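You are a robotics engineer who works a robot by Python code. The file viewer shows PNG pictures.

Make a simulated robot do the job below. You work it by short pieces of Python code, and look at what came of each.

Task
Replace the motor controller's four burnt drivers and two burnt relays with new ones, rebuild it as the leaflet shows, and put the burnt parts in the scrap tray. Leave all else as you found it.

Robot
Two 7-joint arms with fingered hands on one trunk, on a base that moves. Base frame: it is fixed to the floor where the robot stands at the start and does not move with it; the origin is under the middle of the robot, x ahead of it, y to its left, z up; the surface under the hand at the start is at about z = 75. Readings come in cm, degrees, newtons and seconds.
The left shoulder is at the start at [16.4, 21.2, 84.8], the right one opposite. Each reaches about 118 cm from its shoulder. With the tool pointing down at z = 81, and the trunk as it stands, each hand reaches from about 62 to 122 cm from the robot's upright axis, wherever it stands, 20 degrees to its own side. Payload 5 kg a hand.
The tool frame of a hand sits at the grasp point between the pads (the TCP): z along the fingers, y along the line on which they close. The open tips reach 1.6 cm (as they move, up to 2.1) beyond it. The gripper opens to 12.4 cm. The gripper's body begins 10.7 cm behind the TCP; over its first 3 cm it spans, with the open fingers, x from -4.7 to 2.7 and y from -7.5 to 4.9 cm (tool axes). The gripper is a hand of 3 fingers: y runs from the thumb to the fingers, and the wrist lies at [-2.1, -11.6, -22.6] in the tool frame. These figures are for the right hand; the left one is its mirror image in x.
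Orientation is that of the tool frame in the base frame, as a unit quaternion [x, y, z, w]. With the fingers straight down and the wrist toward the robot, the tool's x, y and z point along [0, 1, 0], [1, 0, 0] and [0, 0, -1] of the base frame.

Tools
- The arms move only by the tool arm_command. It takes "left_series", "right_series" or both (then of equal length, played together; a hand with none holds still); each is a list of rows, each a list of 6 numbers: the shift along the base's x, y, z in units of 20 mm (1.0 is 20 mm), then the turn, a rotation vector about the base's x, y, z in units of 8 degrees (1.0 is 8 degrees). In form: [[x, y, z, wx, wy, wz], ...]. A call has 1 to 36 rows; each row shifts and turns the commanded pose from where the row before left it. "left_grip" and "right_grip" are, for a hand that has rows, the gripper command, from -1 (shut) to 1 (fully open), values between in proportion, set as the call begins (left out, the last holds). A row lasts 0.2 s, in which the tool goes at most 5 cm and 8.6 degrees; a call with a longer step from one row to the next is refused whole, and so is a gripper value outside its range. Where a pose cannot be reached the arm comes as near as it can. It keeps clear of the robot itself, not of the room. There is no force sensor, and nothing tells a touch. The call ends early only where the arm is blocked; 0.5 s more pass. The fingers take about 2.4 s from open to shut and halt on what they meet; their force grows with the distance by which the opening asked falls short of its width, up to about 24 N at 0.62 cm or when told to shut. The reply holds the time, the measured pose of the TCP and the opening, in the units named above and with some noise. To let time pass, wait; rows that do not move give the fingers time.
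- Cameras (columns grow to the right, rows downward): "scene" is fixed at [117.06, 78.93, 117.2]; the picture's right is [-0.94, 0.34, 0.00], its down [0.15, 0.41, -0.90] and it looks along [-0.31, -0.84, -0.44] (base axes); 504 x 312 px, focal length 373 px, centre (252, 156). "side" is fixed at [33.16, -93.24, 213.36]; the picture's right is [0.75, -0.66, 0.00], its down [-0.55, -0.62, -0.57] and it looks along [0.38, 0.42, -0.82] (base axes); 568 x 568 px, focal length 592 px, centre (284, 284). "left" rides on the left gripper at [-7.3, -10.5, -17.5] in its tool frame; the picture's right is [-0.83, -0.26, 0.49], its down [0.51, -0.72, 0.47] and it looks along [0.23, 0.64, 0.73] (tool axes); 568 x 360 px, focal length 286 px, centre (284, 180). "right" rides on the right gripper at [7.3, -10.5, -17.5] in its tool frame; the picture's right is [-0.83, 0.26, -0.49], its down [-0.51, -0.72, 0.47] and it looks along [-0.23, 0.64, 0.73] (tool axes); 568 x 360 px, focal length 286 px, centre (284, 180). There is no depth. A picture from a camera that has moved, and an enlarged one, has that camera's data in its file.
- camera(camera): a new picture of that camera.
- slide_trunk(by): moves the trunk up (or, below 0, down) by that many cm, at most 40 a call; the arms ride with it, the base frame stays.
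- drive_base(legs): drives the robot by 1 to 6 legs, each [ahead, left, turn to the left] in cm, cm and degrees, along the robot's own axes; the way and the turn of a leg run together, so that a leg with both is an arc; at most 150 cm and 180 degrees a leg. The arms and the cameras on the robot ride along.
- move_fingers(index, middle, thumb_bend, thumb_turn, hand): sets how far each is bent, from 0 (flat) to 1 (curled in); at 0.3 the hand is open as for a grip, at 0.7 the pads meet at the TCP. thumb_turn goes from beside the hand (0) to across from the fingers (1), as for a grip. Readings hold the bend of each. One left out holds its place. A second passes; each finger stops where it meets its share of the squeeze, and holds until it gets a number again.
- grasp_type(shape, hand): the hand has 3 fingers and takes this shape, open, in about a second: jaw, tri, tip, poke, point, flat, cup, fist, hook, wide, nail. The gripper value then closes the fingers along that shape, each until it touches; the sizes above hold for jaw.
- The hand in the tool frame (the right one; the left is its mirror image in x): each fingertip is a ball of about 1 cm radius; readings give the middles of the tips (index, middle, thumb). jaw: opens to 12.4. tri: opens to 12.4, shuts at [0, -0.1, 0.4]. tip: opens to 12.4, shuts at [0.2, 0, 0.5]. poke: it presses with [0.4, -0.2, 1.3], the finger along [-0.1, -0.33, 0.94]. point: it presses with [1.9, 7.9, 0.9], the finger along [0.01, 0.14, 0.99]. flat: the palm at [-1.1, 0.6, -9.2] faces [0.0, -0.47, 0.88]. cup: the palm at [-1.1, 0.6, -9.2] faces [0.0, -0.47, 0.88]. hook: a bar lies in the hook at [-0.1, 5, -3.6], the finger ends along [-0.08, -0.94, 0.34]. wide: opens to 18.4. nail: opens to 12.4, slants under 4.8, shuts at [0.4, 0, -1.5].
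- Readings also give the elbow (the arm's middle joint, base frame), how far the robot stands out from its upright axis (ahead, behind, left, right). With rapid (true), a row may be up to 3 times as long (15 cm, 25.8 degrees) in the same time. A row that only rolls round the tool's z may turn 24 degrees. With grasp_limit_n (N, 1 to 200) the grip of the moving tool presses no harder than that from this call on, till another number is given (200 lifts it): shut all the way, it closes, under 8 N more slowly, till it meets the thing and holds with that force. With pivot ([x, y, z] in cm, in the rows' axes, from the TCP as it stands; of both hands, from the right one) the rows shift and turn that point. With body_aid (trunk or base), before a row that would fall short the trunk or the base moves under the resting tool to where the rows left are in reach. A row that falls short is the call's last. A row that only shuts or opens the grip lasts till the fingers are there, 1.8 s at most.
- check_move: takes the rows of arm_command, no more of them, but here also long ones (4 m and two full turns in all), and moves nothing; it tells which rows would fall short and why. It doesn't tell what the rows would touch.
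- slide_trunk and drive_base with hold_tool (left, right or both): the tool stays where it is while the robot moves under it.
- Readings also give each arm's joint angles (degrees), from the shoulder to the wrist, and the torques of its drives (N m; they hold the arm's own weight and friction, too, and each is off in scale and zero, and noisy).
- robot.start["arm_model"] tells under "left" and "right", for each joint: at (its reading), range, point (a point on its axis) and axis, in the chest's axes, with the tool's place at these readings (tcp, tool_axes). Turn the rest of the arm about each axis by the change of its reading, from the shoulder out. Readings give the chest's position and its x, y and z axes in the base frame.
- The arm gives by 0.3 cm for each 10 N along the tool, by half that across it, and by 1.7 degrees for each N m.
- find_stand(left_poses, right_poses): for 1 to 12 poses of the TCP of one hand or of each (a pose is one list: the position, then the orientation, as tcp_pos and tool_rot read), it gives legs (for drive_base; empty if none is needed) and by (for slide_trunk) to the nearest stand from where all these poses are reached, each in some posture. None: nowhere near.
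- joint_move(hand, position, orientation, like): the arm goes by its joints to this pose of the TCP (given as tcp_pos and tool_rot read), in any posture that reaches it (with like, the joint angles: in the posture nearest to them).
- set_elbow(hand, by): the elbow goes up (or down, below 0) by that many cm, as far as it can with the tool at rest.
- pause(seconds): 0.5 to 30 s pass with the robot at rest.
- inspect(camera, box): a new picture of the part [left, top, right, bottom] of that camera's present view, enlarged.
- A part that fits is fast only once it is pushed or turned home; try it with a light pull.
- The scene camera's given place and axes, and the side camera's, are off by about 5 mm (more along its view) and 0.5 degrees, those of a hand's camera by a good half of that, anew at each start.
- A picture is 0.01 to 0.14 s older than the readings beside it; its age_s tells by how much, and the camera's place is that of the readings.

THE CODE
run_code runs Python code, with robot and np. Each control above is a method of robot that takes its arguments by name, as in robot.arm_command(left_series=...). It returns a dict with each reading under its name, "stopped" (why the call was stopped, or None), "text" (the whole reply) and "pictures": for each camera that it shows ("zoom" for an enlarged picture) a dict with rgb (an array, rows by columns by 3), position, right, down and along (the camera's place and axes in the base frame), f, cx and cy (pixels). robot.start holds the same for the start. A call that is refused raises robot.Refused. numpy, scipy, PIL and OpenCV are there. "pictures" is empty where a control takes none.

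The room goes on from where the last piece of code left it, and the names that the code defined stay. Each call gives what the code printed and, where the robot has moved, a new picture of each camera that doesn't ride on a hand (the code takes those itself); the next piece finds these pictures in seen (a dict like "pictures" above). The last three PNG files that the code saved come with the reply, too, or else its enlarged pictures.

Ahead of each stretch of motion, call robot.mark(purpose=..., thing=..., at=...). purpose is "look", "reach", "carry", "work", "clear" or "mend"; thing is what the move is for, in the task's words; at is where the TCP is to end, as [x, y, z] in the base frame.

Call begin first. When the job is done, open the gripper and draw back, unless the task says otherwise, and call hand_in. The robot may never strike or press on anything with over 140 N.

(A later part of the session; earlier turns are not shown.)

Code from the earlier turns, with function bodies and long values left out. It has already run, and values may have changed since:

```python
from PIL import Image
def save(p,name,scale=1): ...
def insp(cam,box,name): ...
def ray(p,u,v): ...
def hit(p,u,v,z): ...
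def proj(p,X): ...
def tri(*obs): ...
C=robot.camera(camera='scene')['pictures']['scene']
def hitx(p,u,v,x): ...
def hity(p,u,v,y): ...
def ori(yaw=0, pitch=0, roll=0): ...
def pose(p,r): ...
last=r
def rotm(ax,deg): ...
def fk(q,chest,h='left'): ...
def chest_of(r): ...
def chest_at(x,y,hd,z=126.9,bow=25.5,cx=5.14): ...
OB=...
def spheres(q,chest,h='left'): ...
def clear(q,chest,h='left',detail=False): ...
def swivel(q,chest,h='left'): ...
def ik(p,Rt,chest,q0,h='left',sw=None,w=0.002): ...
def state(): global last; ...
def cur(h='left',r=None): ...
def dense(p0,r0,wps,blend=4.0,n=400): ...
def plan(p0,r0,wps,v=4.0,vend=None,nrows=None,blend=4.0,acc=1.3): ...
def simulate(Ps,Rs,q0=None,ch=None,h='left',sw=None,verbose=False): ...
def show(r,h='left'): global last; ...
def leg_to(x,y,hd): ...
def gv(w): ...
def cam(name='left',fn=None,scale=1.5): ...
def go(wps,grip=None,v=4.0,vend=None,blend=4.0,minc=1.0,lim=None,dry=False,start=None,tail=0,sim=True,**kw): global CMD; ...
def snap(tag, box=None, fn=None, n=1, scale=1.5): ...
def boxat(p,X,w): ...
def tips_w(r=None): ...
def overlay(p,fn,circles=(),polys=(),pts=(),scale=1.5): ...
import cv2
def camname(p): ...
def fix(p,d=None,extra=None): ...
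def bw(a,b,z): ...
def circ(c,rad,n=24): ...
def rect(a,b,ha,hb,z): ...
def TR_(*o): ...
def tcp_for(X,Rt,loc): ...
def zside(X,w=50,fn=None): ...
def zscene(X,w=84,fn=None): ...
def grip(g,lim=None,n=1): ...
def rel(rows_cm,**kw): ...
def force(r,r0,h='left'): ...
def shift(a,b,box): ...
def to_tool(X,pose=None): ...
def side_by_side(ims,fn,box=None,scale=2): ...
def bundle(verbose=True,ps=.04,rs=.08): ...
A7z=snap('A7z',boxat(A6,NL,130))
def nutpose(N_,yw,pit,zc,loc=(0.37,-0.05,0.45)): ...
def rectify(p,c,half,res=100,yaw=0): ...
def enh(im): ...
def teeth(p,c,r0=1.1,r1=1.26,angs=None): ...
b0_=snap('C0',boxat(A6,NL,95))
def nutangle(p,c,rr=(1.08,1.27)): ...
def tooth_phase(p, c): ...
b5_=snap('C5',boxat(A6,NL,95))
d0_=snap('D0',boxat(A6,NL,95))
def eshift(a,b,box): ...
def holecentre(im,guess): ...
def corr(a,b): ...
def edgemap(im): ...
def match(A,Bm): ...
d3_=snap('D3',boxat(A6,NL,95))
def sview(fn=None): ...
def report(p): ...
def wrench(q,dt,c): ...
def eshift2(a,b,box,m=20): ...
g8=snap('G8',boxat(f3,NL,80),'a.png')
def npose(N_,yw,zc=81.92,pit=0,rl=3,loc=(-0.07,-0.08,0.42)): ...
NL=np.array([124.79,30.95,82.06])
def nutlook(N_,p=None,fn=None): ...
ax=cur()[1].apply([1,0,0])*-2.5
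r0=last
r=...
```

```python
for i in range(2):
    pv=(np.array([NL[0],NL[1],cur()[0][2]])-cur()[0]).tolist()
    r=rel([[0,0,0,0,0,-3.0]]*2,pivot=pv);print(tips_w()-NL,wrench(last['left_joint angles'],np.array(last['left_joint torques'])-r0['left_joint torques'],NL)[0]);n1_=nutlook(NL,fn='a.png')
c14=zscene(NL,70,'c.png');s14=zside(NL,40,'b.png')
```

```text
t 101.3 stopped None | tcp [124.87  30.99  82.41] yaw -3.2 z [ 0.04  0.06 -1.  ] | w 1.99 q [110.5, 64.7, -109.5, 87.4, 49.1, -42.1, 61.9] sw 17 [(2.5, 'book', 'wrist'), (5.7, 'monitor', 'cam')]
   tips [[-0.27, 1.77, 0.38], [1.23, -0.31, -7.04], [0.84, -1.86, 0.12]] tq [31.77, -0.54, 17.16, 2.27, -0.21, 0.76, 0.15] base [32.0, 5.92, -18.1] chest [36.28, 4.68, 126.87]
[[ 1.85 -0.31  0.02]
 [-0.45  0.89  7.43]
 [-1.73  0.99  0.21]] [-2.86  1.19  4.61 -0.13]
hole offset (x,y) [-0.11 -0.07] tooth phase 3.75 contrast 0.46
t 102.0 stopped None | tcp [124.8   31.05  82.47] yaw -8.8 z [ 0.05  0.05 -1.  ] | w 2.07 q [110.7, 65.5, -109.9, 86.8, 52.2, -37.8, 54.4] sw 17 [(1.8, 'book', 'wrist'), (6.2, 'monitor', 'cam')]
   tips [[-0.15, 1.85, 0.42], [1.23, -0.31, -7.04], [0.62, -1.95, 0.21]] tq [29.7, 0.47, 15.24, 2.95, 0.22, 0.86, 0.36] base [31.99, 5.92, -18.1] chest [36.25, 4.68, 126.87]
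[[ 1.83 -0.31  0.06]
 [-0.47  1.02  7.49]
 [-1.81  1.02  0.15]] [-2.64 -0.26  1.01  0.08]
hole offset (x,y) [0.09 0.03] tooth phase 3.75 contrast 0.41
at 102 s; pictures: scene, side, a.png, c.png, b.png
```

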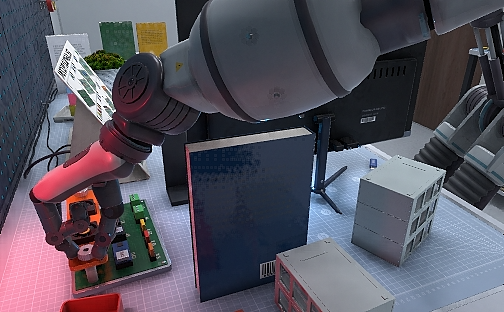

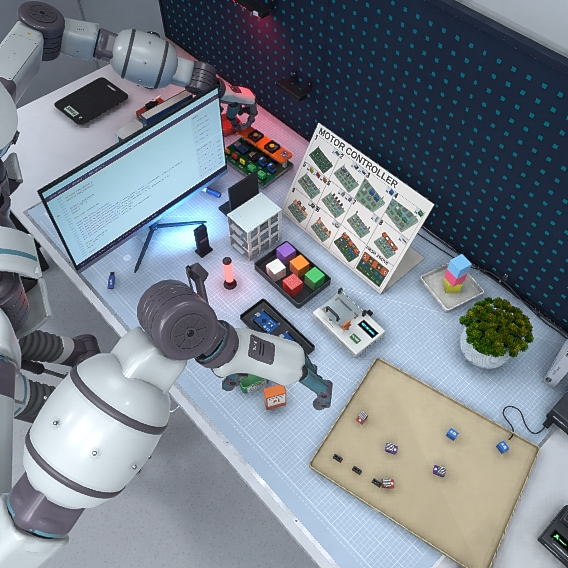

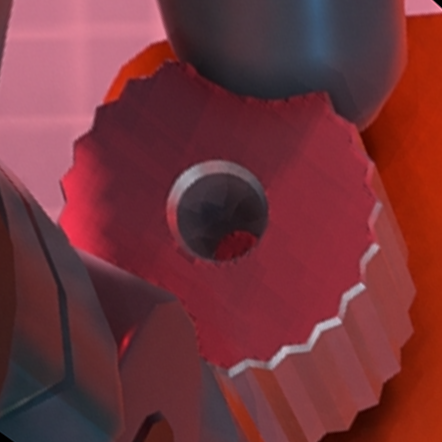

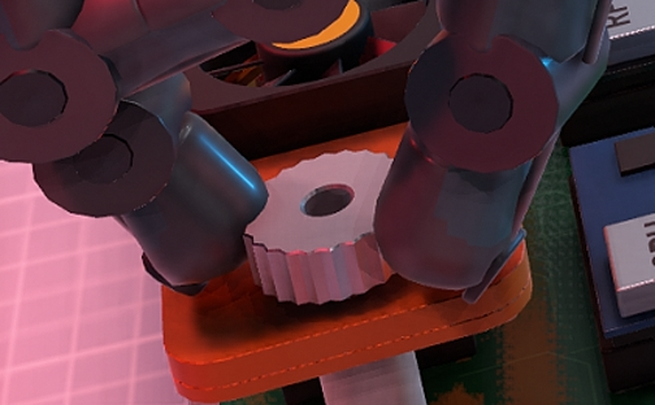

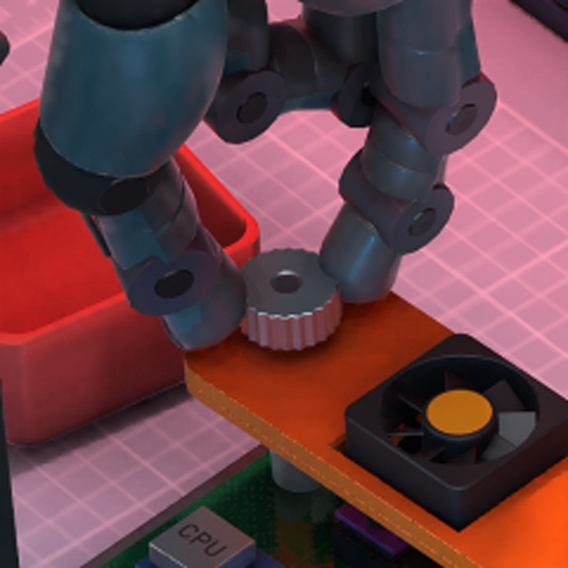

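```python
kz=zside([121.7,15.4,78],32,'a.png');kc=zscene([121.6,15.5,78],60,'b.png');kh=snap('K',boxat(snap('full'),[121.5,17,78],120),'c.png')
```

```text
at 102 s; pictures: a.png, b.png, c.png
```

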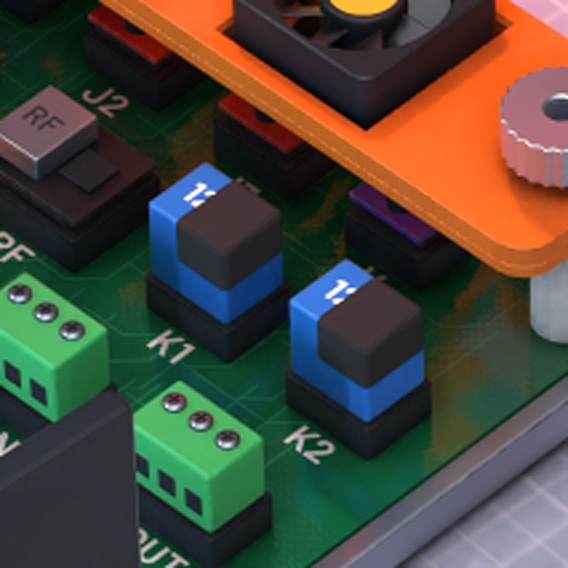

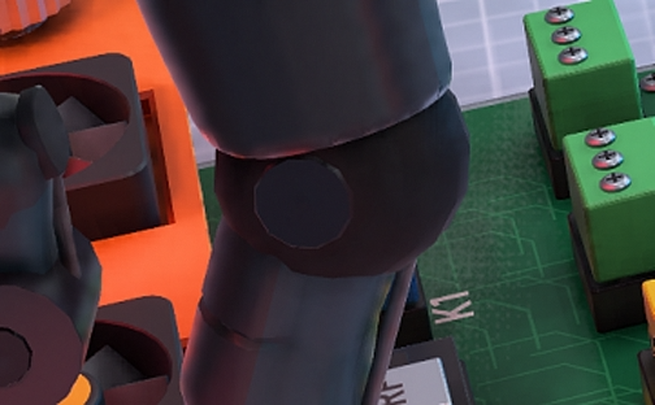

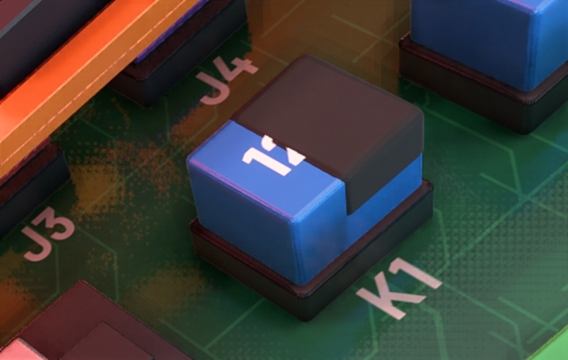

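```python
cs={'pp':((186,156),(208,162)),'mp':((297,219),(149,203)),'mm':((424,112),(226,257)),'pm':((303,54),(282,214)),'s_mp':((306,293),(147,277)),'s_mm':((432,184),(226,330))}
for n,(a_,b_) in cs.items():print(n,TR_((kh,*a_),(kz,*b_)))
print('K2 s_mp',TR_((kh,522,103),(kz,287,376)),'K2 bottom mp',TR_((kh,524,134),(kz,288,404)))
for z in (78.7,78.9):print(z,[hit(fix(kz),u,v,z) for u,v in ((348,259),(289,300),(366,354),(424,311))])
```

```text
pp (array([122.  ,  18.09,  79.22]), [0.0, 0.0])
mp (array([120.32,  17.94,  79.27]), [0.0, 0.0])
mm (array([120.53,  15.82,  79.16]), [0.02, 0.02])
pm (array([122.17,  15.99,  79.18]), [0.0, 0.0])
s_mp (array([120.23,  18.02,  77.23]), [0.0, 0.0])
s_mm (array([120.42,  15.78,  77.26]), [0.0, 0.0])
K2 s_mp (array([120.63,  14.1 ,  77.1 ]), [0.02, 0.02]) K2 bottom mp (array([120.59,  14.08,  76.32]), [0.01, 0.01])
78.7 [array([122.65,  14.52,  78.7 ]), array([121.  ,  14.42,  78.7 ]), array([121.16,  12.25,  78.7 ]), array([122.82,  12.38,  78.7 ])]
78.9 [array([122.51,  14.36,  78.9 ]), array([120.87,  14.26,  78.9 ]), array([121.03,  12.09,  78.9 ]), array([122.69,  12.23,  78.9 ])]
at 102 s; pictures: none, as the robot has not moved
```

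```python
import inspect as _i, time
show(last)
p=robot.camera(camera='left')['pictures']['left']; save(p,'l.png')
p2=robot.camera(camera='side')['pictures']['side']; save(p2,'s.png')
p3=robot.camera(camera='scene')['pictures']['scene']; save(p3,'c.png')
```

```text
t 102.0 stopped None | tcp [124.8   31.05  82.47] yaw -8.8 z [ 0.05  0.05 -1.  ] | w 2.07 q [110.7, 65.5, -109.9, 86.8, 52.2, -37.8, 54.4] sw 17 [(1.8, 'book', 'wrist'), (6.2, 'monitor', 'cam')]
   tips [[-0.15, 1.85, 0.42], [1.23, -0.31, -7.04], [0.62, -1.95, 0.21]] tq [29.7, 0.47, 15.24, 2.95, 0.22, 0.86, 0.36] base [31.99, 5.92, -18.1] chest [36.25, 4.68, 126.87]
at 102 s; pictures: l.png, s.png, c.png
```

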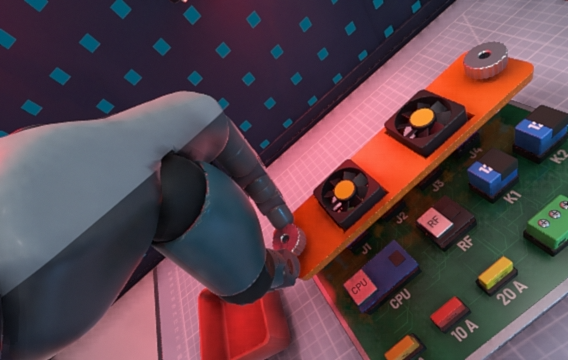

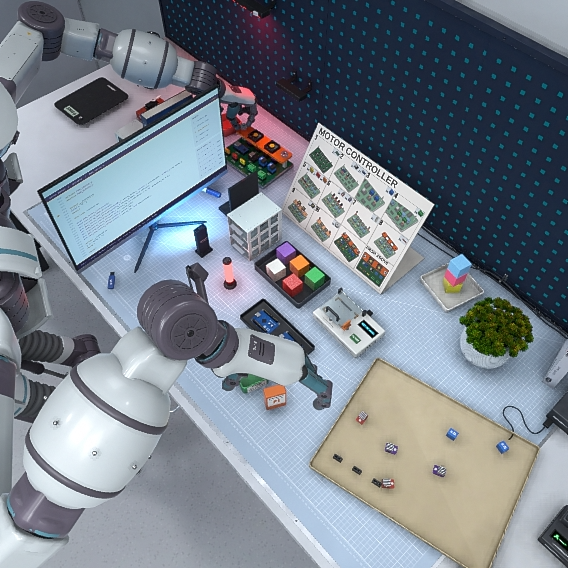

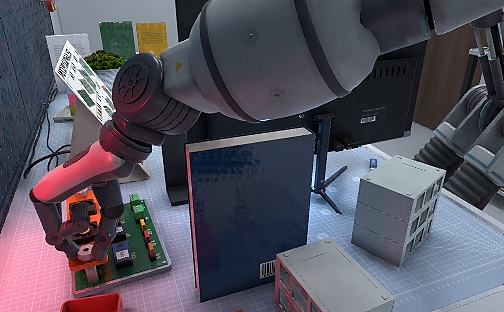

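```python
for i,(b) in enumerate([[318,215,412,295],[285,185,365,265],[335,160,425,245]]):
    p=robot.inspect(camera='side',box=[float(x) for x in b])['pictures']['zoom']
    im=Image.fromarray(p['rgb']);print(im.size);im=im.resize((im.size[0]*2,im.size[1]*2),Image.LANCZOS).rotate(33,Image.BICUBIC,expand=False);im.save(f'lf{i}.png')
```

```text
(568, 568)
(568, 568)
(568, 568)
at 102 s; pictures: lf0.png, lf1.png, lf2.png
```

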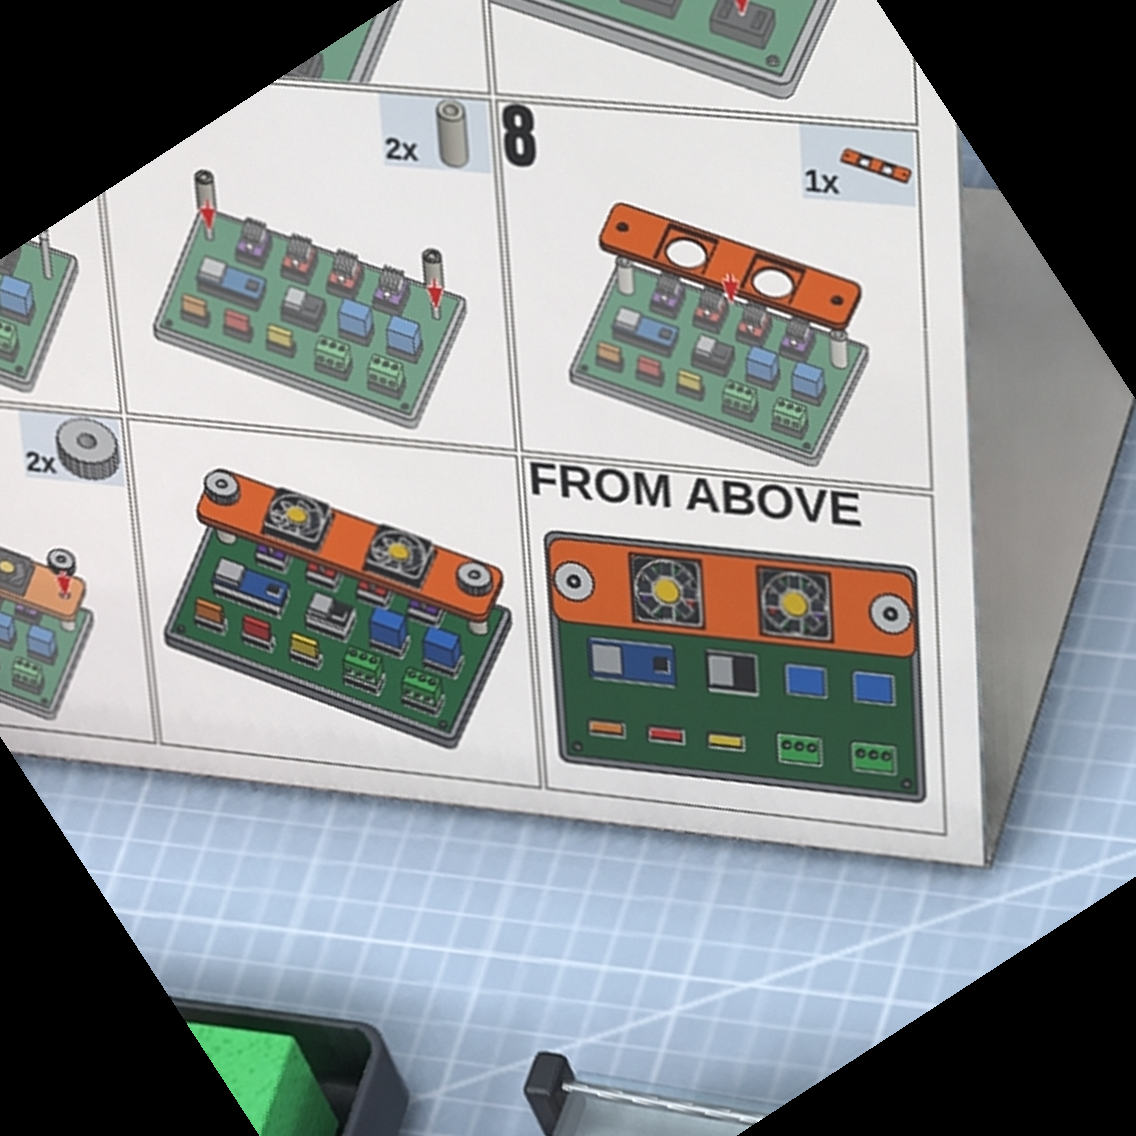

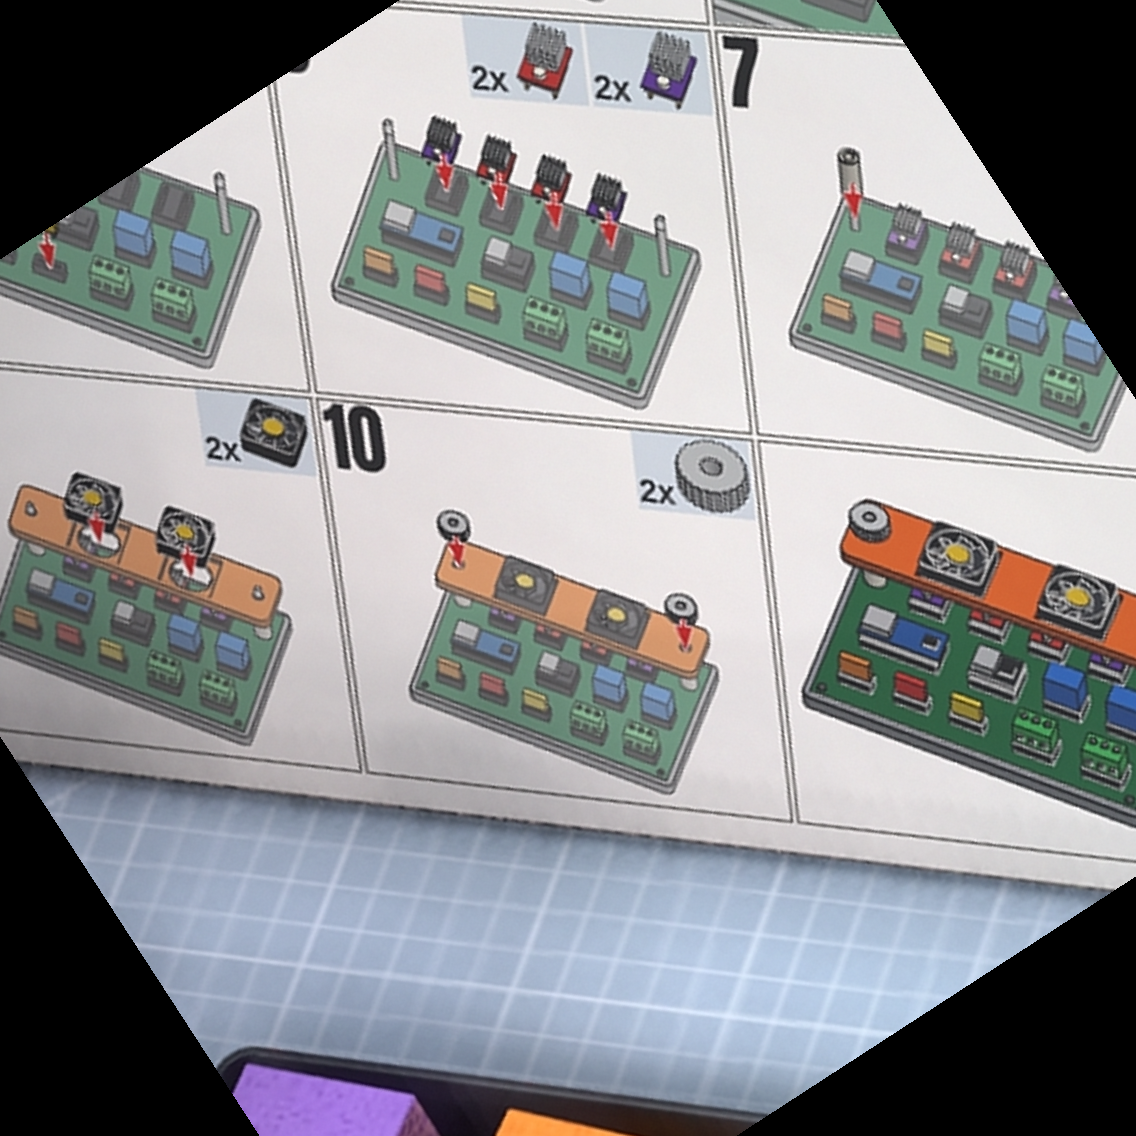

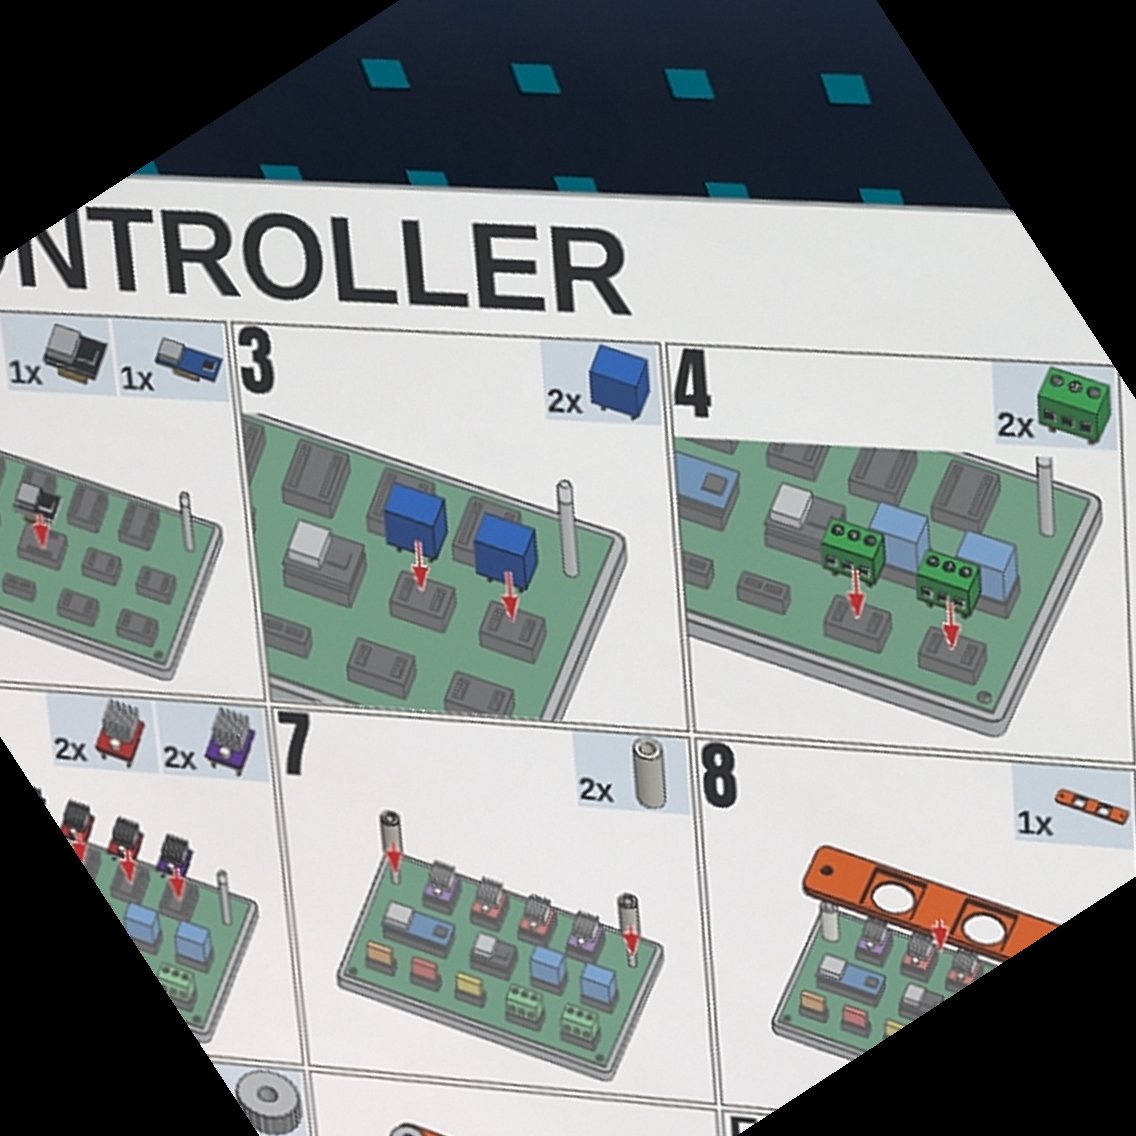

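```python
def jpose(N_,yw,zc=81.95,pit=0,rl=3,loc=(0.37,-0.05,0.45)):
    Rt=ori(yw,pit,rl);return (tcp_for([N_[0],N_[1],zc],Rt,loc),Rt)
q=np.array(last['left_joint angles']);ch=chest_of(last)
for rl in (0,3):
  q=np.array(last['left_joint angles'])
  for yw in list(range(-10,-61,-10))+list(range(0,121,10)):
    if yw==0:q=np.array(last['left_joint angles'])
    p,Rt=jpose(NL,yw,rl=rl);q,e=ik(p,Rt,ch,q,'left');print(rl,yw,q.round(0),round(e,2),round(swivel(q,ch,'left')),clear(q,ch,'left',True)[:2])
print(OB)
print([ (j['range']) for j in robot.start['arm_model']['left']['joints']] if 'joints' in robot.start['arm_model']['left'] else robot.start['arm_model']['left'])
```

```text
0 -10 [ 111.   65. -110.   84.   61.  -36.   47.] 0.0 18 [(2.1, 'book', 'wrist'), (6.1, 'lamp1', 'hand')]
0 -20 [ 111.   65. -110.   82.   73.  -31.   28.] 0.0 18 [(2.2, 'book', 'wrist'), (6.0, 'lamp1', 'hand')]
0 -30 [ 108.   65. -106.   79.   88.  -30.    4.] 0.0 17 [(3.1, 'book', 'wrist'), (6.0, 'lamp1', 'hand')]
0 -40 [ 104.   65. -101.   76.  102.  -33.  -18.] 0.0 14 [(2.1, 'book', 'cam'), (6.0, 'lamp1', 'hand')]
0 -50 [101.  64. -95.  72. 112. -38. -38.] 0.0 12 [(0.3, 'book', 'cam'), (6.2, 'lamp1', 'hand')]
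0 -60 [ 98.  62. -91.  67. 119. -45. -53.] 0.0 10 [(-0.2, 'book', 'cam'), (6.5, 'lamp1', 'hand')]
0 0 [ 110.   64. -109.   86.   54.  -42.   62.] 0.0 17 [(2.8, 'book', 'wrist'), (6.4, 'lamp1', 'hand')]
0 10 [ 110.   63. -108.   87.   50.  -49.   74.] 0.0 16 [(3.9, 'book', 'hand'), (6.7, 'lamp1', 'hand')]
0 20 [ 109.   61. -107.   86.   48.  -57.   84.] 0.0 16 [(4.9, 'book', 'fore5'), (7.1, 'lamp1', 'hand')]
0 30 [ 109.   59. -107.   85.   48.  -63.   93.] 0.0 15 [(5.4, 'book', 'fore15'), (5.9, 'monitor', 'wrist')]
0 40 [ 109.   57. -106.   84.   49.  -70.  101.] 0.0 15 [(5.0, 'monitor', 'wrist'), (5.4, 'book', 'fore15')]
0 50 [ 108.   55. -106.   81.   51.  -76.  108.] 0.0 14 [(4.9, 'monitor', 'wrist'), (5.6, 'book', 'fore15')]
0 60 [ 108.   52. -105.   78.   54.  -82.  114.] 0.0 14 [(5.5, 'monitor', 'wrist'), (5.9, 'book', 'fore15')]
0 70 [ 107.   50. -104.   75.   57.  -87.  121.] 0.0 13 [(4.1, 'lamp1', 'cam'), (5.9, 'monitor', 'fore9')]
0 80 [ 107.   48. -102.   70.   60.  -91.  127.] 0.0 13 [(2.0, 'lamp1', 'cam'), (5.4, 'monitor', 'fore15')]
0 90 [ 106.   45. -101.   65.   63.  -96.  132.] 0.0 12 [(0.2, 'lamp1', 'cam'), (5.0, 'monitor', 'fore15')]
0 100 [105.  43. -99.  60.  66. -99. 138.] 0.0 11 [(-1.2, 'lamp1', 'cam'), (4.0, 'wall', 'cam')]
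0 110 [ 104.   40.  -98.   54.   70. -103.  143.] 0.0 10 [(-1.6, 'lamp1', 'cam'), (2.6, 'wall', 'cam')]
0 120 [ 103.   38.  -96.   48.   73. -105.  149.] 0.0 9 [(-1.6, 'lamp1', 'cam'), (1.5, 'wall', 'cam')]
3 -10 [ 111.   64. -110.   85.   58.  -38.   49.] 0.0 18 [(2.5, 'book', 'wrist'), (6.0, 'lamp1', 'hand')]
3 -20 [ 112.   65. -111.   83.   68.  -33.   32.] 0.0 18 [(2.2, 'book', 'wrist'), (5.9, 'lamp1', 'hand')]
3 -30 [ 110.   65. -109.   81.   82.  -30.   10.] 0.0 18 [(2.7, 'book', 'wrist'), (6.0, 'lamp1', 'hand')]
3 -40 [ 107.   65. -104.   78.   97.  -31.  -14.] 0.0 16 [(2.6, 'book', 'cam'), (6.2, 'lamp1', 'hand')]
3 -50 [103.  65. -98.  74. 109. -35. -35.] 0.0 13 [(0.4, 'book', 'cam'), (6.5, 'lamp1', 'hand')]
3 -60 [100.  63. -93.  70. 117. -42. -52.] 0.0 11 [(-1.0, 'book', 'cam'), (6.8, 'lamp1', 'hand')]
3 0 [ 111.   63. -109.   86.   52.  -45.   63.] 0.0 17 [(3.5, 'book', 'wrist'), (6.0, 'monitor', 'cam')]
3 10 [ 110.   62. -109.   86.   49.  -52.   74.] 0.0 16 [(4.6, 'book', 'fore5'), (6.4, 'lamp1', 'hand')]
3 20 [ 110.   60. -108.   86.   48.  -59.   83.] 0.0 16 [(5.5, 'book', 'fore5'), (6.5, 'monitor', 'wrist')]
3 30 [ 110.   58. -107.   84.   48.  -66.   91.] 0.0 15 [(5.4, 'monitor', 'wrist'), (5.5, 'book', 'fore15')]
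3 40 [ 109.   56. -107.   82.   50.  -72.   99.] 0.0 15 [(5.0, 'monitor', 'wrist'), (5.6, 'book', 'fore15')]
3 50 [ 109.   53. -106.   80.   52.  -78.  105.] 0.0 15 [(5.3, 'monitor', 'wrist'), (5.9, 'book', 'fore15')]
3 60 [ 108.   51. -105.   76.   55.  -83.  112.] 0.0 14 [(5.4, 'lamp1', 'cam'), (6.0, 'monitor', 'fore5')]
3 70 [ 108.   49. -104.   72.   58.  -88.  118.] 0.0 14 [(3.2, 'lamp1', 'cam'), (5.7, 'monitor', 'fore15')]
3 80 [ 107.   46. -103.   67.   62.  -93.  124.] 0.0 13 [(1.0, 'lamp1', 'cam'), (5.2, 'monitor', 'fore15')]
3 90 [ 106.   44. -101.   62.   65.  -97.  129.] 0.0 12 [(-0.8, 'lamp1', 'cam'), (4.8, 'wall', 'cam')]
3 100 [ 105.   41. -100.   57.   68. -100.  135.] 0.0 11 [(-2.0, 'lamp1', 'cam'), (3.1, 'wall', 'cam')]
3 110 [ 104.   39.  -98.   50.   71. -103.  140.] 0.0 10 [(-2.0, 'lamp1', 'cam'), (1.8, 'wall', 'cam')]
3 120 [ 103.   36.  -96.   44.   74. -106.  145.] 0.0 9 [(-2.0, 'lamp1', 'cam'), (0.7, 'wall', 'cam')]
[('monitor', [79.9, 14.9, 98.5], [27.3, 0.6, 16.5], 3.9), ('bulge', [79.5, 16.3, 92], [23.6, 1.3, 9.6], 3.9), ('mstand', [79, 19, 85], [2, 3, 10], 3.9), ('book', [102.3, 37.9, 86.6], [8.6, 1.6, 11.7], 0), ('bstand', [105, 6.2, 82], [5.8, 0.6, 7], 2), ('lamp1', [138.5, 20.6, 96.5], [3.3, 5.6, 2.2], 0), ('lamp2', [138.3, 39.5, 116], [3.3, 8, 2.5], 0), ('wall', [146, 0, 120], [5, 200, 60], 0), ('desk', [98, 0, 70], [44, 200, 5], 2.3), ('drawersA', [104, -6, 82], [6, 7, 7.5], 0), ('drawersB', [77, 37, 81.5], [9, 8, 6.5], 0), ('drawersC', [96, 48, 81.5], [6, 8, 6.5], 0), ('leaf1', [124, -20, 90], [4, 18, 16], 0), ('leaf2', [118, -20, 83], [5, 19, 9], 0), ('plant', [118, -72, 86], [10, 10, 12], 0), ('stick', [83, -10, 80], [2, 2, 6], 0)]
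{'at': [152.63, 59.49, -48.27, 115.54, 89.75, -115.17, 51.96], 'range': [[-66.0, 170.0], [-23.0, 147.0], [-147.0, 147.0], [2.0, 144.0], [-164.0, 164.0], [-115.0, 115.0], [-172.0, 172.0]], 'point': [[2.0, 12.79, 0.0], [2.0, 21.17, 0.0], [5.35, 33.54, 6.47], [12.11, 61.03, 24.72], [7.22, 53.15, 35.97], [-3.81, 31.73, 53.9], [1.66, 31.73, 53.35]], 'axis': [[0.0, -1.0, 0.0], [-0.888, 0.0, 0.4598], [-0.2334, -0.8615, -0.4509], [0.9264, -0.3379, 0.1661], [0.3673, 0.7133, -0.597], [-0.0792, -0.6155, -0.7842], [-0.9949, 0.0001, 0.1004]], 'slides': [False, False, False, False, False, False, False], 'tcp': [20.6, 29.6, 47.09], 'tool_axes': [[0.0002, 1.0, 0.0009], [0.679, -0.0008, 0.7342], [0.7342, 0.0004, -0.679]]}
at 102 s; pictures: none, as the robot has not moved
```

```python
p,Rt=jpose(NL,-20,rl=2)
robot.mark(purpose='reach',thing='left thumb nut',at=[float(x) for x in p])
grip(gv(3.6),n=2)
go([(p+[0,0,3.2],Rt)],v=1.6,minc=1.0)
r=robot.grasp_type(shape='jaw',hand='left');show(r)
r=go([(p+[0,0,3.0],Rt)],grip=gv(3.8),v=0.5,tail=7)
pN=snap('full',fn='l.png');nutlook(NL,fn='n.png')
```

```text
t 103.6 stopped None | tcp [124.91  30.91  82.31] yaw -9.1 z [ 0.05  0.05 -1.  ] | w 3.92 q [110.5, 65.5, -109.9, 87.0, 51.8, -37.6, 54.8] sw 17 [(1.6, 'book', 'wrist'), (6.0, 'monitor', 'cam')]
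   tips [[-0.24, 2.86, 0.5], [1.3, -0.51, -5.84], [-0.06, -2.91, 0.33]] tq [31.18, 2.23, 16.55, 1.06, -0.67, 0.62, 0.22] base [32.0, 5.92, -18.1] chest [36.27, 4.66, 126.86]
plan 5 rows; min clearance ((2.2, 'book', 'wrist'), 1, 0.0) ik err 0.0 q end [ 114.   66. -111.   85.   71.  -35.   29.]
t 105.0 stopped None | tcp [124.55  30.58  85.59] yaw -20.2 z [ 0.02  0.03 -1.  ] | w 3.95 q [116.7, 66.4, -113.0, 85.7, 71.0, -34.3, 30.1] sw 17 [(4.6, 'book', 'hand'), (5.2, 'lamp1', 'hand')]
   tips [[-0.24, 2.86, 0.5], [1.26, -0.51, -5.73], [-0.06, -2.91, 0.33]] tq [32.02, -1.38, 17.68, -0.13, -0.07, 0.89, 0.03] base [32.0, 5.92, -18.1] chest [36.44, 4.61, 126.55]
t 105.9 stopped None | tcp [124.56  30.56  85.58] yaw -20.1 z [ 0.02  0.03 -1.  ] | w 11.49 q [116.7, 66.4, -113.0, 85.6, 71.0, -34.3, 30.2] sw 17 [(4.6, 'book', 'hand'), (5.2, 'lamp1', 'hand')]
   tips [[-0.82, 6.64, 0.53], [1.49, 6.93, 0.48], [-0.02, -7.1, 0.13]] tq [31.93, -2.11, 16.72, -0.02, -0.07, 1.05, 0.19] base [32.0, 5.92, -18.1] chest [36.45, 4.6, 126.55]
plan 1 rows; min clearance ((4.6, 'book', 'hand'), 1, 0.0) ik err 0.0 q end [ 116.   66. -113.   85.   71.  -34.   30.]
t 108.3 stopped None | tcp [124.74  30.55  85.39] yaw -20.1 z [ 0.02  0.03 -1.  ] | w 3.74 q [116.5, 66.3, -113.0, 85.3, 71.2, -34.1, 30.0] sw 17 [(4.5, 'book', 'hand'), (5.2, 'lamp1', 'hand')]
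   tips [[-0.98, 2.63, 0.51], [1.64, 2.85, 0.53], [-0.04, -2.7, 0.34]] tq [31.8, -1.58, 16.37, -0.77, -0.1, 1.02, 0.14] base [32.0, 5.92, -18.1] chest [36.44, 4.6, 126.55]
hole offset (x,y) [-0.01  0.1 ] tooth phase 3.75 contrast 0.44
at 108 s; pictures: scene, side, l.png, n.png
```

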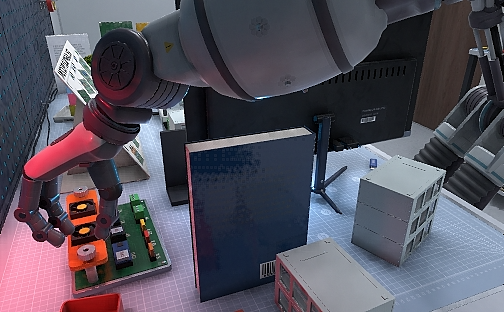

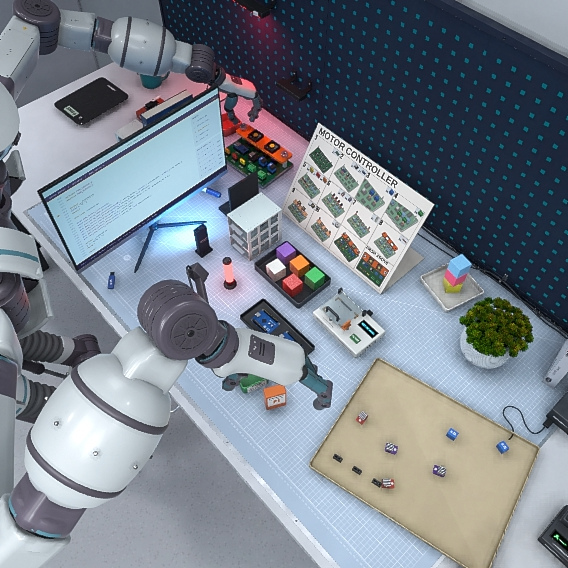

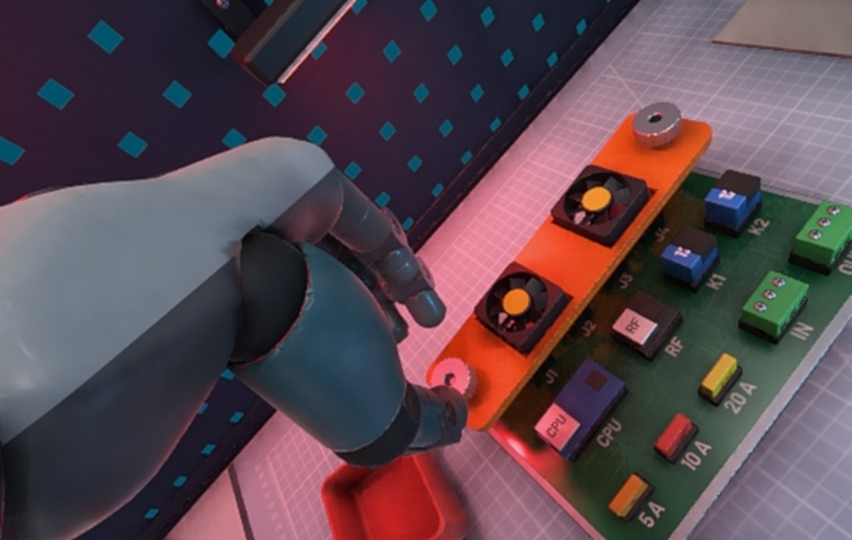

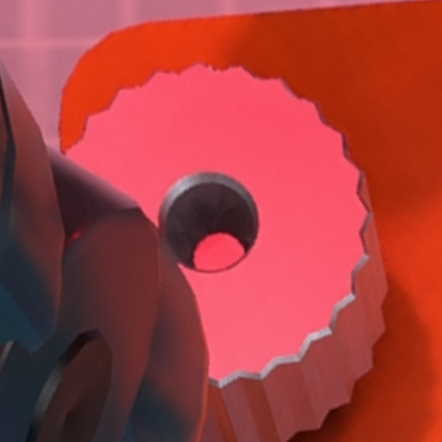

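```python
NL=np.array([124.79,31.0,82.06])
p,Rt=jpose(NL,-20,zc=81.95,rl=2)
go([(p,Rt)],v=1.2,vend=0.4);r0=last
print(tips_w().round(2))
grip(-1,lim=200,n=4);r1=last
print(tips_w().round(2),force(r1,r0).round(1))
_,im0,ph=nutlook(NL,fn='n.png')
insp('scene',boxat(C,NL,50),'c.png') if False else zscene(NL,50,'c.png')
```

```text
plan 3 rows; min clearance ((2.2, 'book', 'wrist'), 3, 0.0) ik err 0.0 q end [ 114.   65. -114.   84.   70.  -31.   31.]
t 109.3 stopped None | tcp [124.74  30.59  82.48] yaw -19.9 z [ 0.01  0.03 -1.  ] | w 3.59 q [113.6, 65.1, -112.7, 83.4, 70.6, -31.8, 30.8] sw 19 [(2.4, 'book', 'wrist'), (5.8, 'lamp1', 'hand')]
   tips [[-0.92, 2.75, 0.46], [1.64, 2.85, 0.53], [-0.01, -2.87, 0.42]] tq [32.0, 0.47, 15.79, 0.31, -0.26, 0.95, 0.12] base [32.0, 5.92, -18.1] chest [36.43, 4.59, 126.55]
[[127.02  28.8   81.98]
 [127.98  31.18  81.99]
 [122.04  31.57  82.07]]
t 111.1 stopped None | tcp [124.85  30.46  82.49] yaw -19.9 z [ 0.01  0.03 -1.  ] | w 1.3 q [113.5, 65.2, -112.7, 83.5, 70.5, -31.7, 30.9] sw 19 [(2.3, 'book', 'wrist'), (5.9, 'lamp1', 'hand')]
   tips [[-0.76, 1.34, 0.57], [1.67, 1.55, 0.47], [-0.01, -1.98, 0.3]] tq [31.39, 2.23, 15.77, -1.23, -0.28, 0.64, 0.01] base [31.99, 5.92, -18.1] chest [36.43, 4.57, 126.55]
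[[125.86  29.31  81.89]
 [126.88  31.51  82.07]
 [122.99  31.14  82.19]] [-0.3  1.8  0.4]
hole offset (x,y) [-0.07 -0.03] tooth phase 3.75 contrast 0.28
at 111 s; pictures: scene, side, n.png, c.png
```

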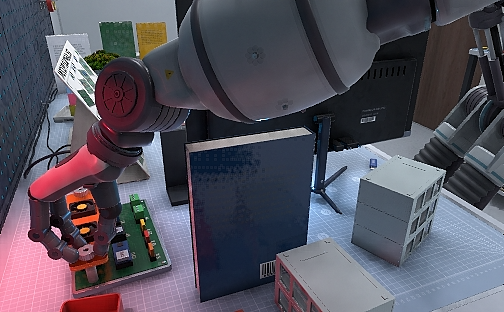

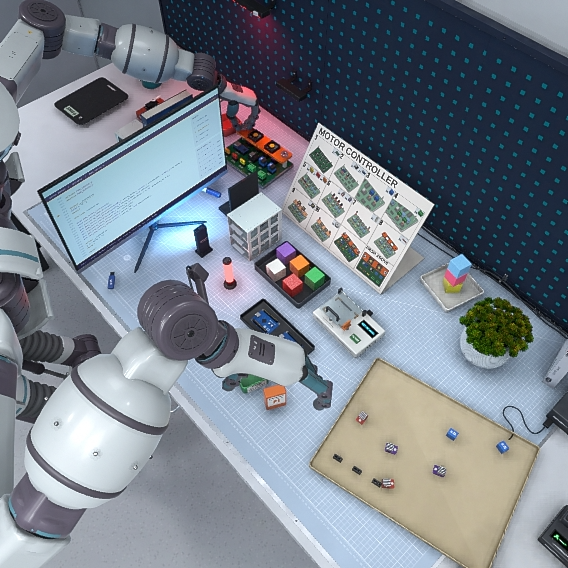

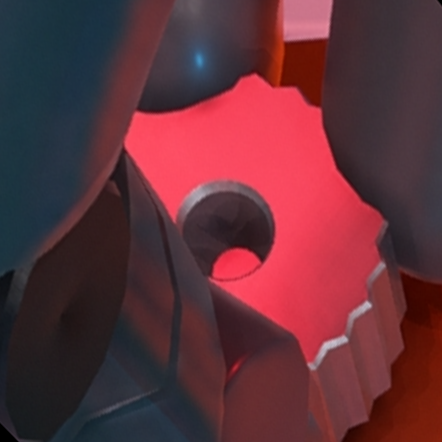

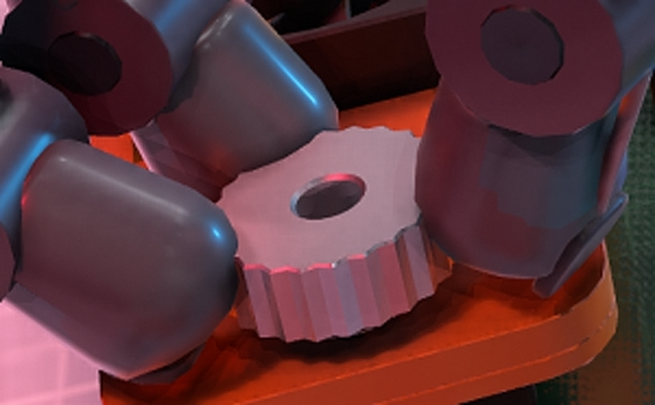

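```python
robot.mark(purpose='work',thing='left thumb nut (loosen)',at=[float(x) for x in jpose(NL,52,rl=2)[0]])
ims=[im0];zs=[]
def twist(yw0,yw1,zc=81.95,n=2,N_=None,rl=2):
    N_=NL if N_ is None else N_
    ys=np.linspace(yw0,yw1,n+1);PP=[jpose(N_,y,zc=zc,rl=rl) for y in ys]
    rows=[[float(x) for x in np.concatenate([(PP[i+1][0]-PP[i][0])/2,np.degrees((PP[i+1][1]*PP[i][1].inv()).as_rotvec())/8])] for i in range(n)]
    r=robot.arm_command(left_series=rows);show(r);return r
yw=-20
for i in range(3):
    r=twist(yw,yw+12);yw+=12
    x,sd,res=wrench(r['left_joint angles'],np.array(r['left_joint torques'])-np.array(r1['left_joint torques']),NL);print('  tipsw',tips_w().round(2).tolist())
    _,im,ph=nutlook(NL);ims.append(im)
    zs.append(robot.inspect(camera='scene',box=[float(b) for b in boxat(fix(dict(C,cam='scene')) if False else C,NL,50)])['pictures']['zoom']['rgb'])
Image.fromarray(np.hstack(ims)).save('n.png');Image.fromarray(np.hstack(zs)).save('c.png')
```

```text
t 111.9 stopped None | tcp [124.82  30.44  82.39] yaw -7.9 z [ 0.01  0.03 -1.  ] | w 1.29 q [113.5, 64.4, -112.6, 85.8, 57.6, -38.2, 52.8] sw 18 [(2.6, 'book', 'wrist'), (5.9, 'lamp1', 'hand')]
   tips [[-0.89, 1.28, 0.55], [1.45, 1.56, 0.55], [0.34, -1.98, 0.32]] tq [31.29, 4.39, 15.91, -2.38, -0.87, -0.23, 0.1] base [32.0, 5.91, -18.1] chest [36.39, 4.47, 126.5]
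  tipsw [[125.97, 29.4, 81.81], [126.57, 31.68, 81.89], [122.91, 31.06, 82.08]]
hole offset (x,y) [-0.01 -0.06] tooth phase 5.75 contrast 0.33
t 112.8 stopped None | tcp [124.97  30.4   82.62] yaw 4.1 z [-0.    0.02 -1.  ] | w 1.29 q [112.1, 63.3, -110.5, 86.8, 51.6, -46.3, 67.6] sw 17 [(3.8, 'book', 'wrist'), (6.2, 'lamp1', 'hand')]
   tips [[-0.94, 1.2, 0.41], [1.66, 1.61, 0.46], [-0.08, -1.92, 0.39]] tq [32.12, 5.19, 15.48, -3.4, -1.11, -0.69, -0.03] base [32.0, 5.92, -18.1] chest [36.4, 4.49, 126.5]
  tipsw [[126.23, 29.56, 82.19], [126.46, 32.18, 82.19], [123.06, 30.19, 82.23]]
hole offset (x,y) [-0.12 -0.14] tooth phase 9.25 contrast 0.22
t 113.6 stopped None | tcp [125.16  30.33  82.27] yaw 16.3 z [-0.01  0.02 -1.  ] | w 1.2 q [110.7, 61.2, -109.3, 86.4, 48.6, -54.7, 80.5] sw 17 [(5.1, 'book', 'fore5'), (6.5, 'lamp1', 'hand')]
   tips [[-0.91, 0.88, 0.33], [1.59, 1.59, 0.5], [-0.74, -1.42, 0.21]] tq [32.86, 8.8, 13.41, -2.31, -1.24, -1.83, -0.29] base [32.01, 5.91, -18.1] chest [36.41, 4.44, 126.92]
  tipsw [[126.26, 29.71, 81.92], [126.24, 32.31, 81.8], [124.0, 29.23, 82.05]]
hole offset (x,y) [0.2  0.12] tooth phase 7.5 contrast 0.03
at 114 s; pictures: scene, side, n.png, c.png
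```

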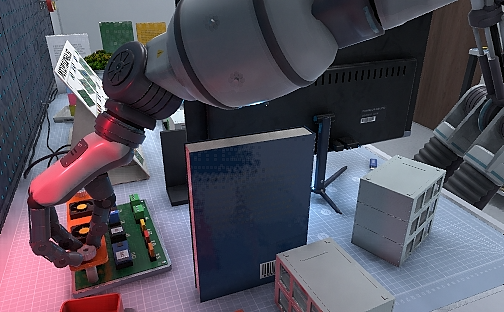

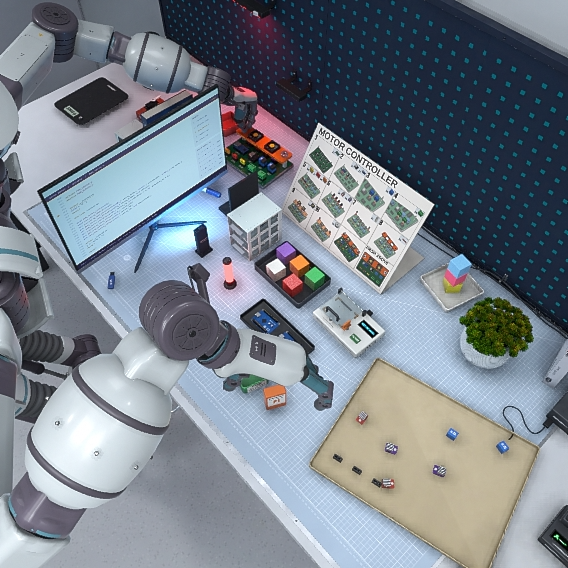

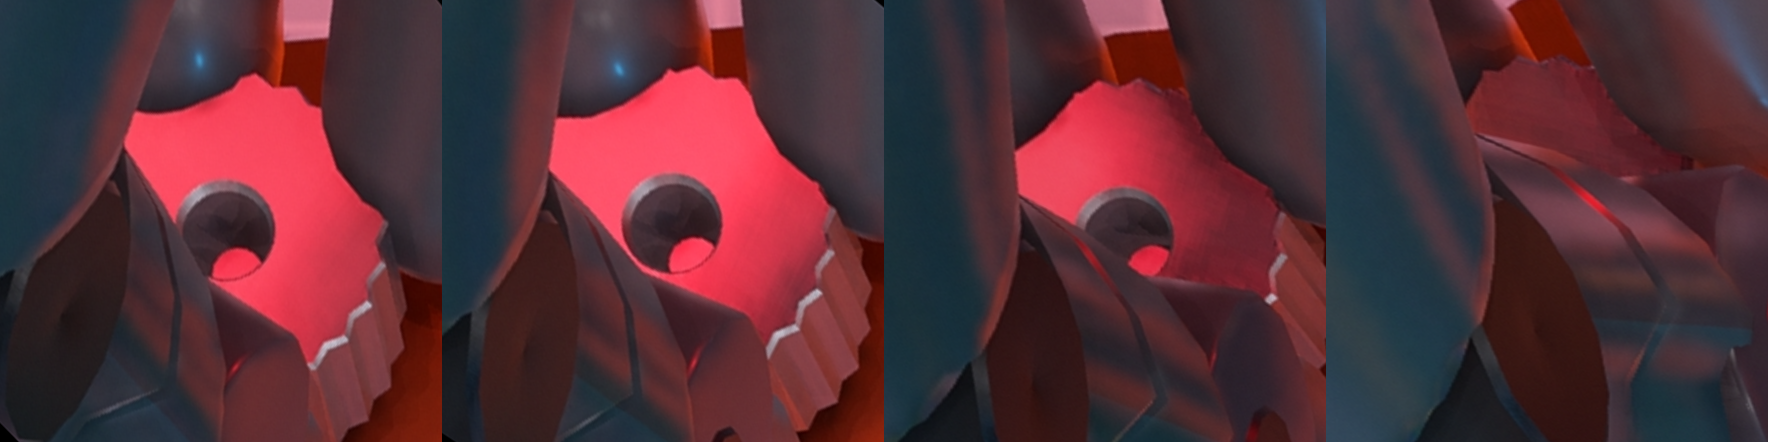

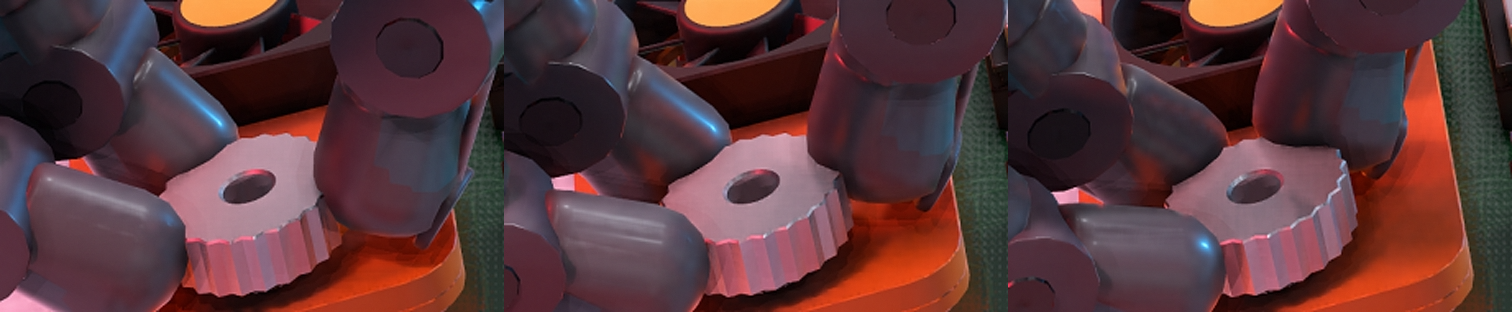

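```python
bx=[float(b) for b in boxat(C,NL,30)]
def zs_(): return robot.inspect(camera='scene',box=bx)['pictures']['zoom']
a=zs_();r=robot.pause(seconds=2.5);show(r);print(tips_w().round(2).tolist(),{k:v for k,v in r.items() if 'bend' in k or 'finger' in k});b=zs_()
print(a['rgb'].shape)
Image.fromarray(np.vstack([a['rgb'],b['rgb']])).resize((1008,1248),Image.LANCZOS).save('c.png')
print(r['text'])
```

```text
t 116.1 stopped None | tcp [125.12  30.12  82.47] yaw 16.4 z [-0.01  0.02 -1.  ] | w 1.17 q [110.7, 61.0, -109.2, 86.3, 48.6, -54.9, 80.7] sw 17 [(5.2, 'book', 'fore5'), (6.3, 'lamp1', 'hand')]
   tips [[-0.77, 0.76, 0.36], [1.59, 1.59, 0.5], [-0.42, -1.6, 0.19]] tq [31.34, 9.97, 13.34, -3.5, -1.21, -2.64, -0.39] base [32.0, 5.91, -18.1] chest [36.41, 4.44, 126.92]
[[126.06, 29.6, 82.09], [126.19, 32.11, 82.01], [123.7, 29.27, 82.27]] {'left_bend': [0.71, 0.66, 0.65, 1.0], 'left_fingertips': [[-0.77, 0.76, 0.36], [1.59, 1.59, 0.5], [-0.42, -1.6, 0.19]], 'right_bend': [0.3, 0.3, 0.3, 0.97], 'right_fingertips': [[0.91, 7.17, 0.33], [-1.58, 7.15, 0.49], [-0.04, -7.2, 0.18]]}
(312, 504, 3)
t: 116.1
left_tcp_pos: [125.12, 30.12, 82.47]
left_tool_rot: [0.599, 0.801, 0.007, -0.009]
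left_grip_width: 1.17
left_shape: jaw
left_bend: [0.71, 0.66, 0.65, 1.0]
left_fingertips: [[-0.77, 0.76, 0.36], [1.59, 1.59, 0.5], [-0.42, -1.6, 0.19]]
left_joint angles: [110.7, 61.0, -109.2, 86.3, 48.6, -54.9, 80.7]
left_joint torques: [31.34, 9.97, 13.34, -3.5, -1.21, -2.64, -0.39]
left_elbow: [82.21, 54.3, 122.78]
right_tcp_pos: [57.81, -63.45, 127.99]
right_tool_rot: [0.934, 0.358, 0.001, 0.0]
right_grip_width: 12.38
right_shape: jaw
right_bend: [0.3, 0.3, 0.3, 0.97]
right_fingertips: [[0.91, 7.17, 0.33], [-1.58, 7.15, 0.49], [-0.04, -7.2, 0.18]]
right_joint angles: [106.1, 103.1, -47.0, 123.6, -97.9, 93.1, -131.6]
right_joint torques: [12.22, 6.78, 14.63, -3.96, -0.76, -0.6, 0.31]
right_elbow: [9.0, -58.39, 129.46]
trunk travel left (down, up): [-45.1, 11.2]
robot x, y, heading: [32.0, 5.91, -18.1]
stands out: [86.8, 26.0, 69.7, 76.8]
chest position: [36.41, 4.44, 126.92]
chest axes: [[0.8572, -0.2836, -0.4299], [0.3144, 0.9493, 0.0006], [0.4079, -0.1357, 0.9029]]
at 116 s; pictures: scene, side, c.png
```

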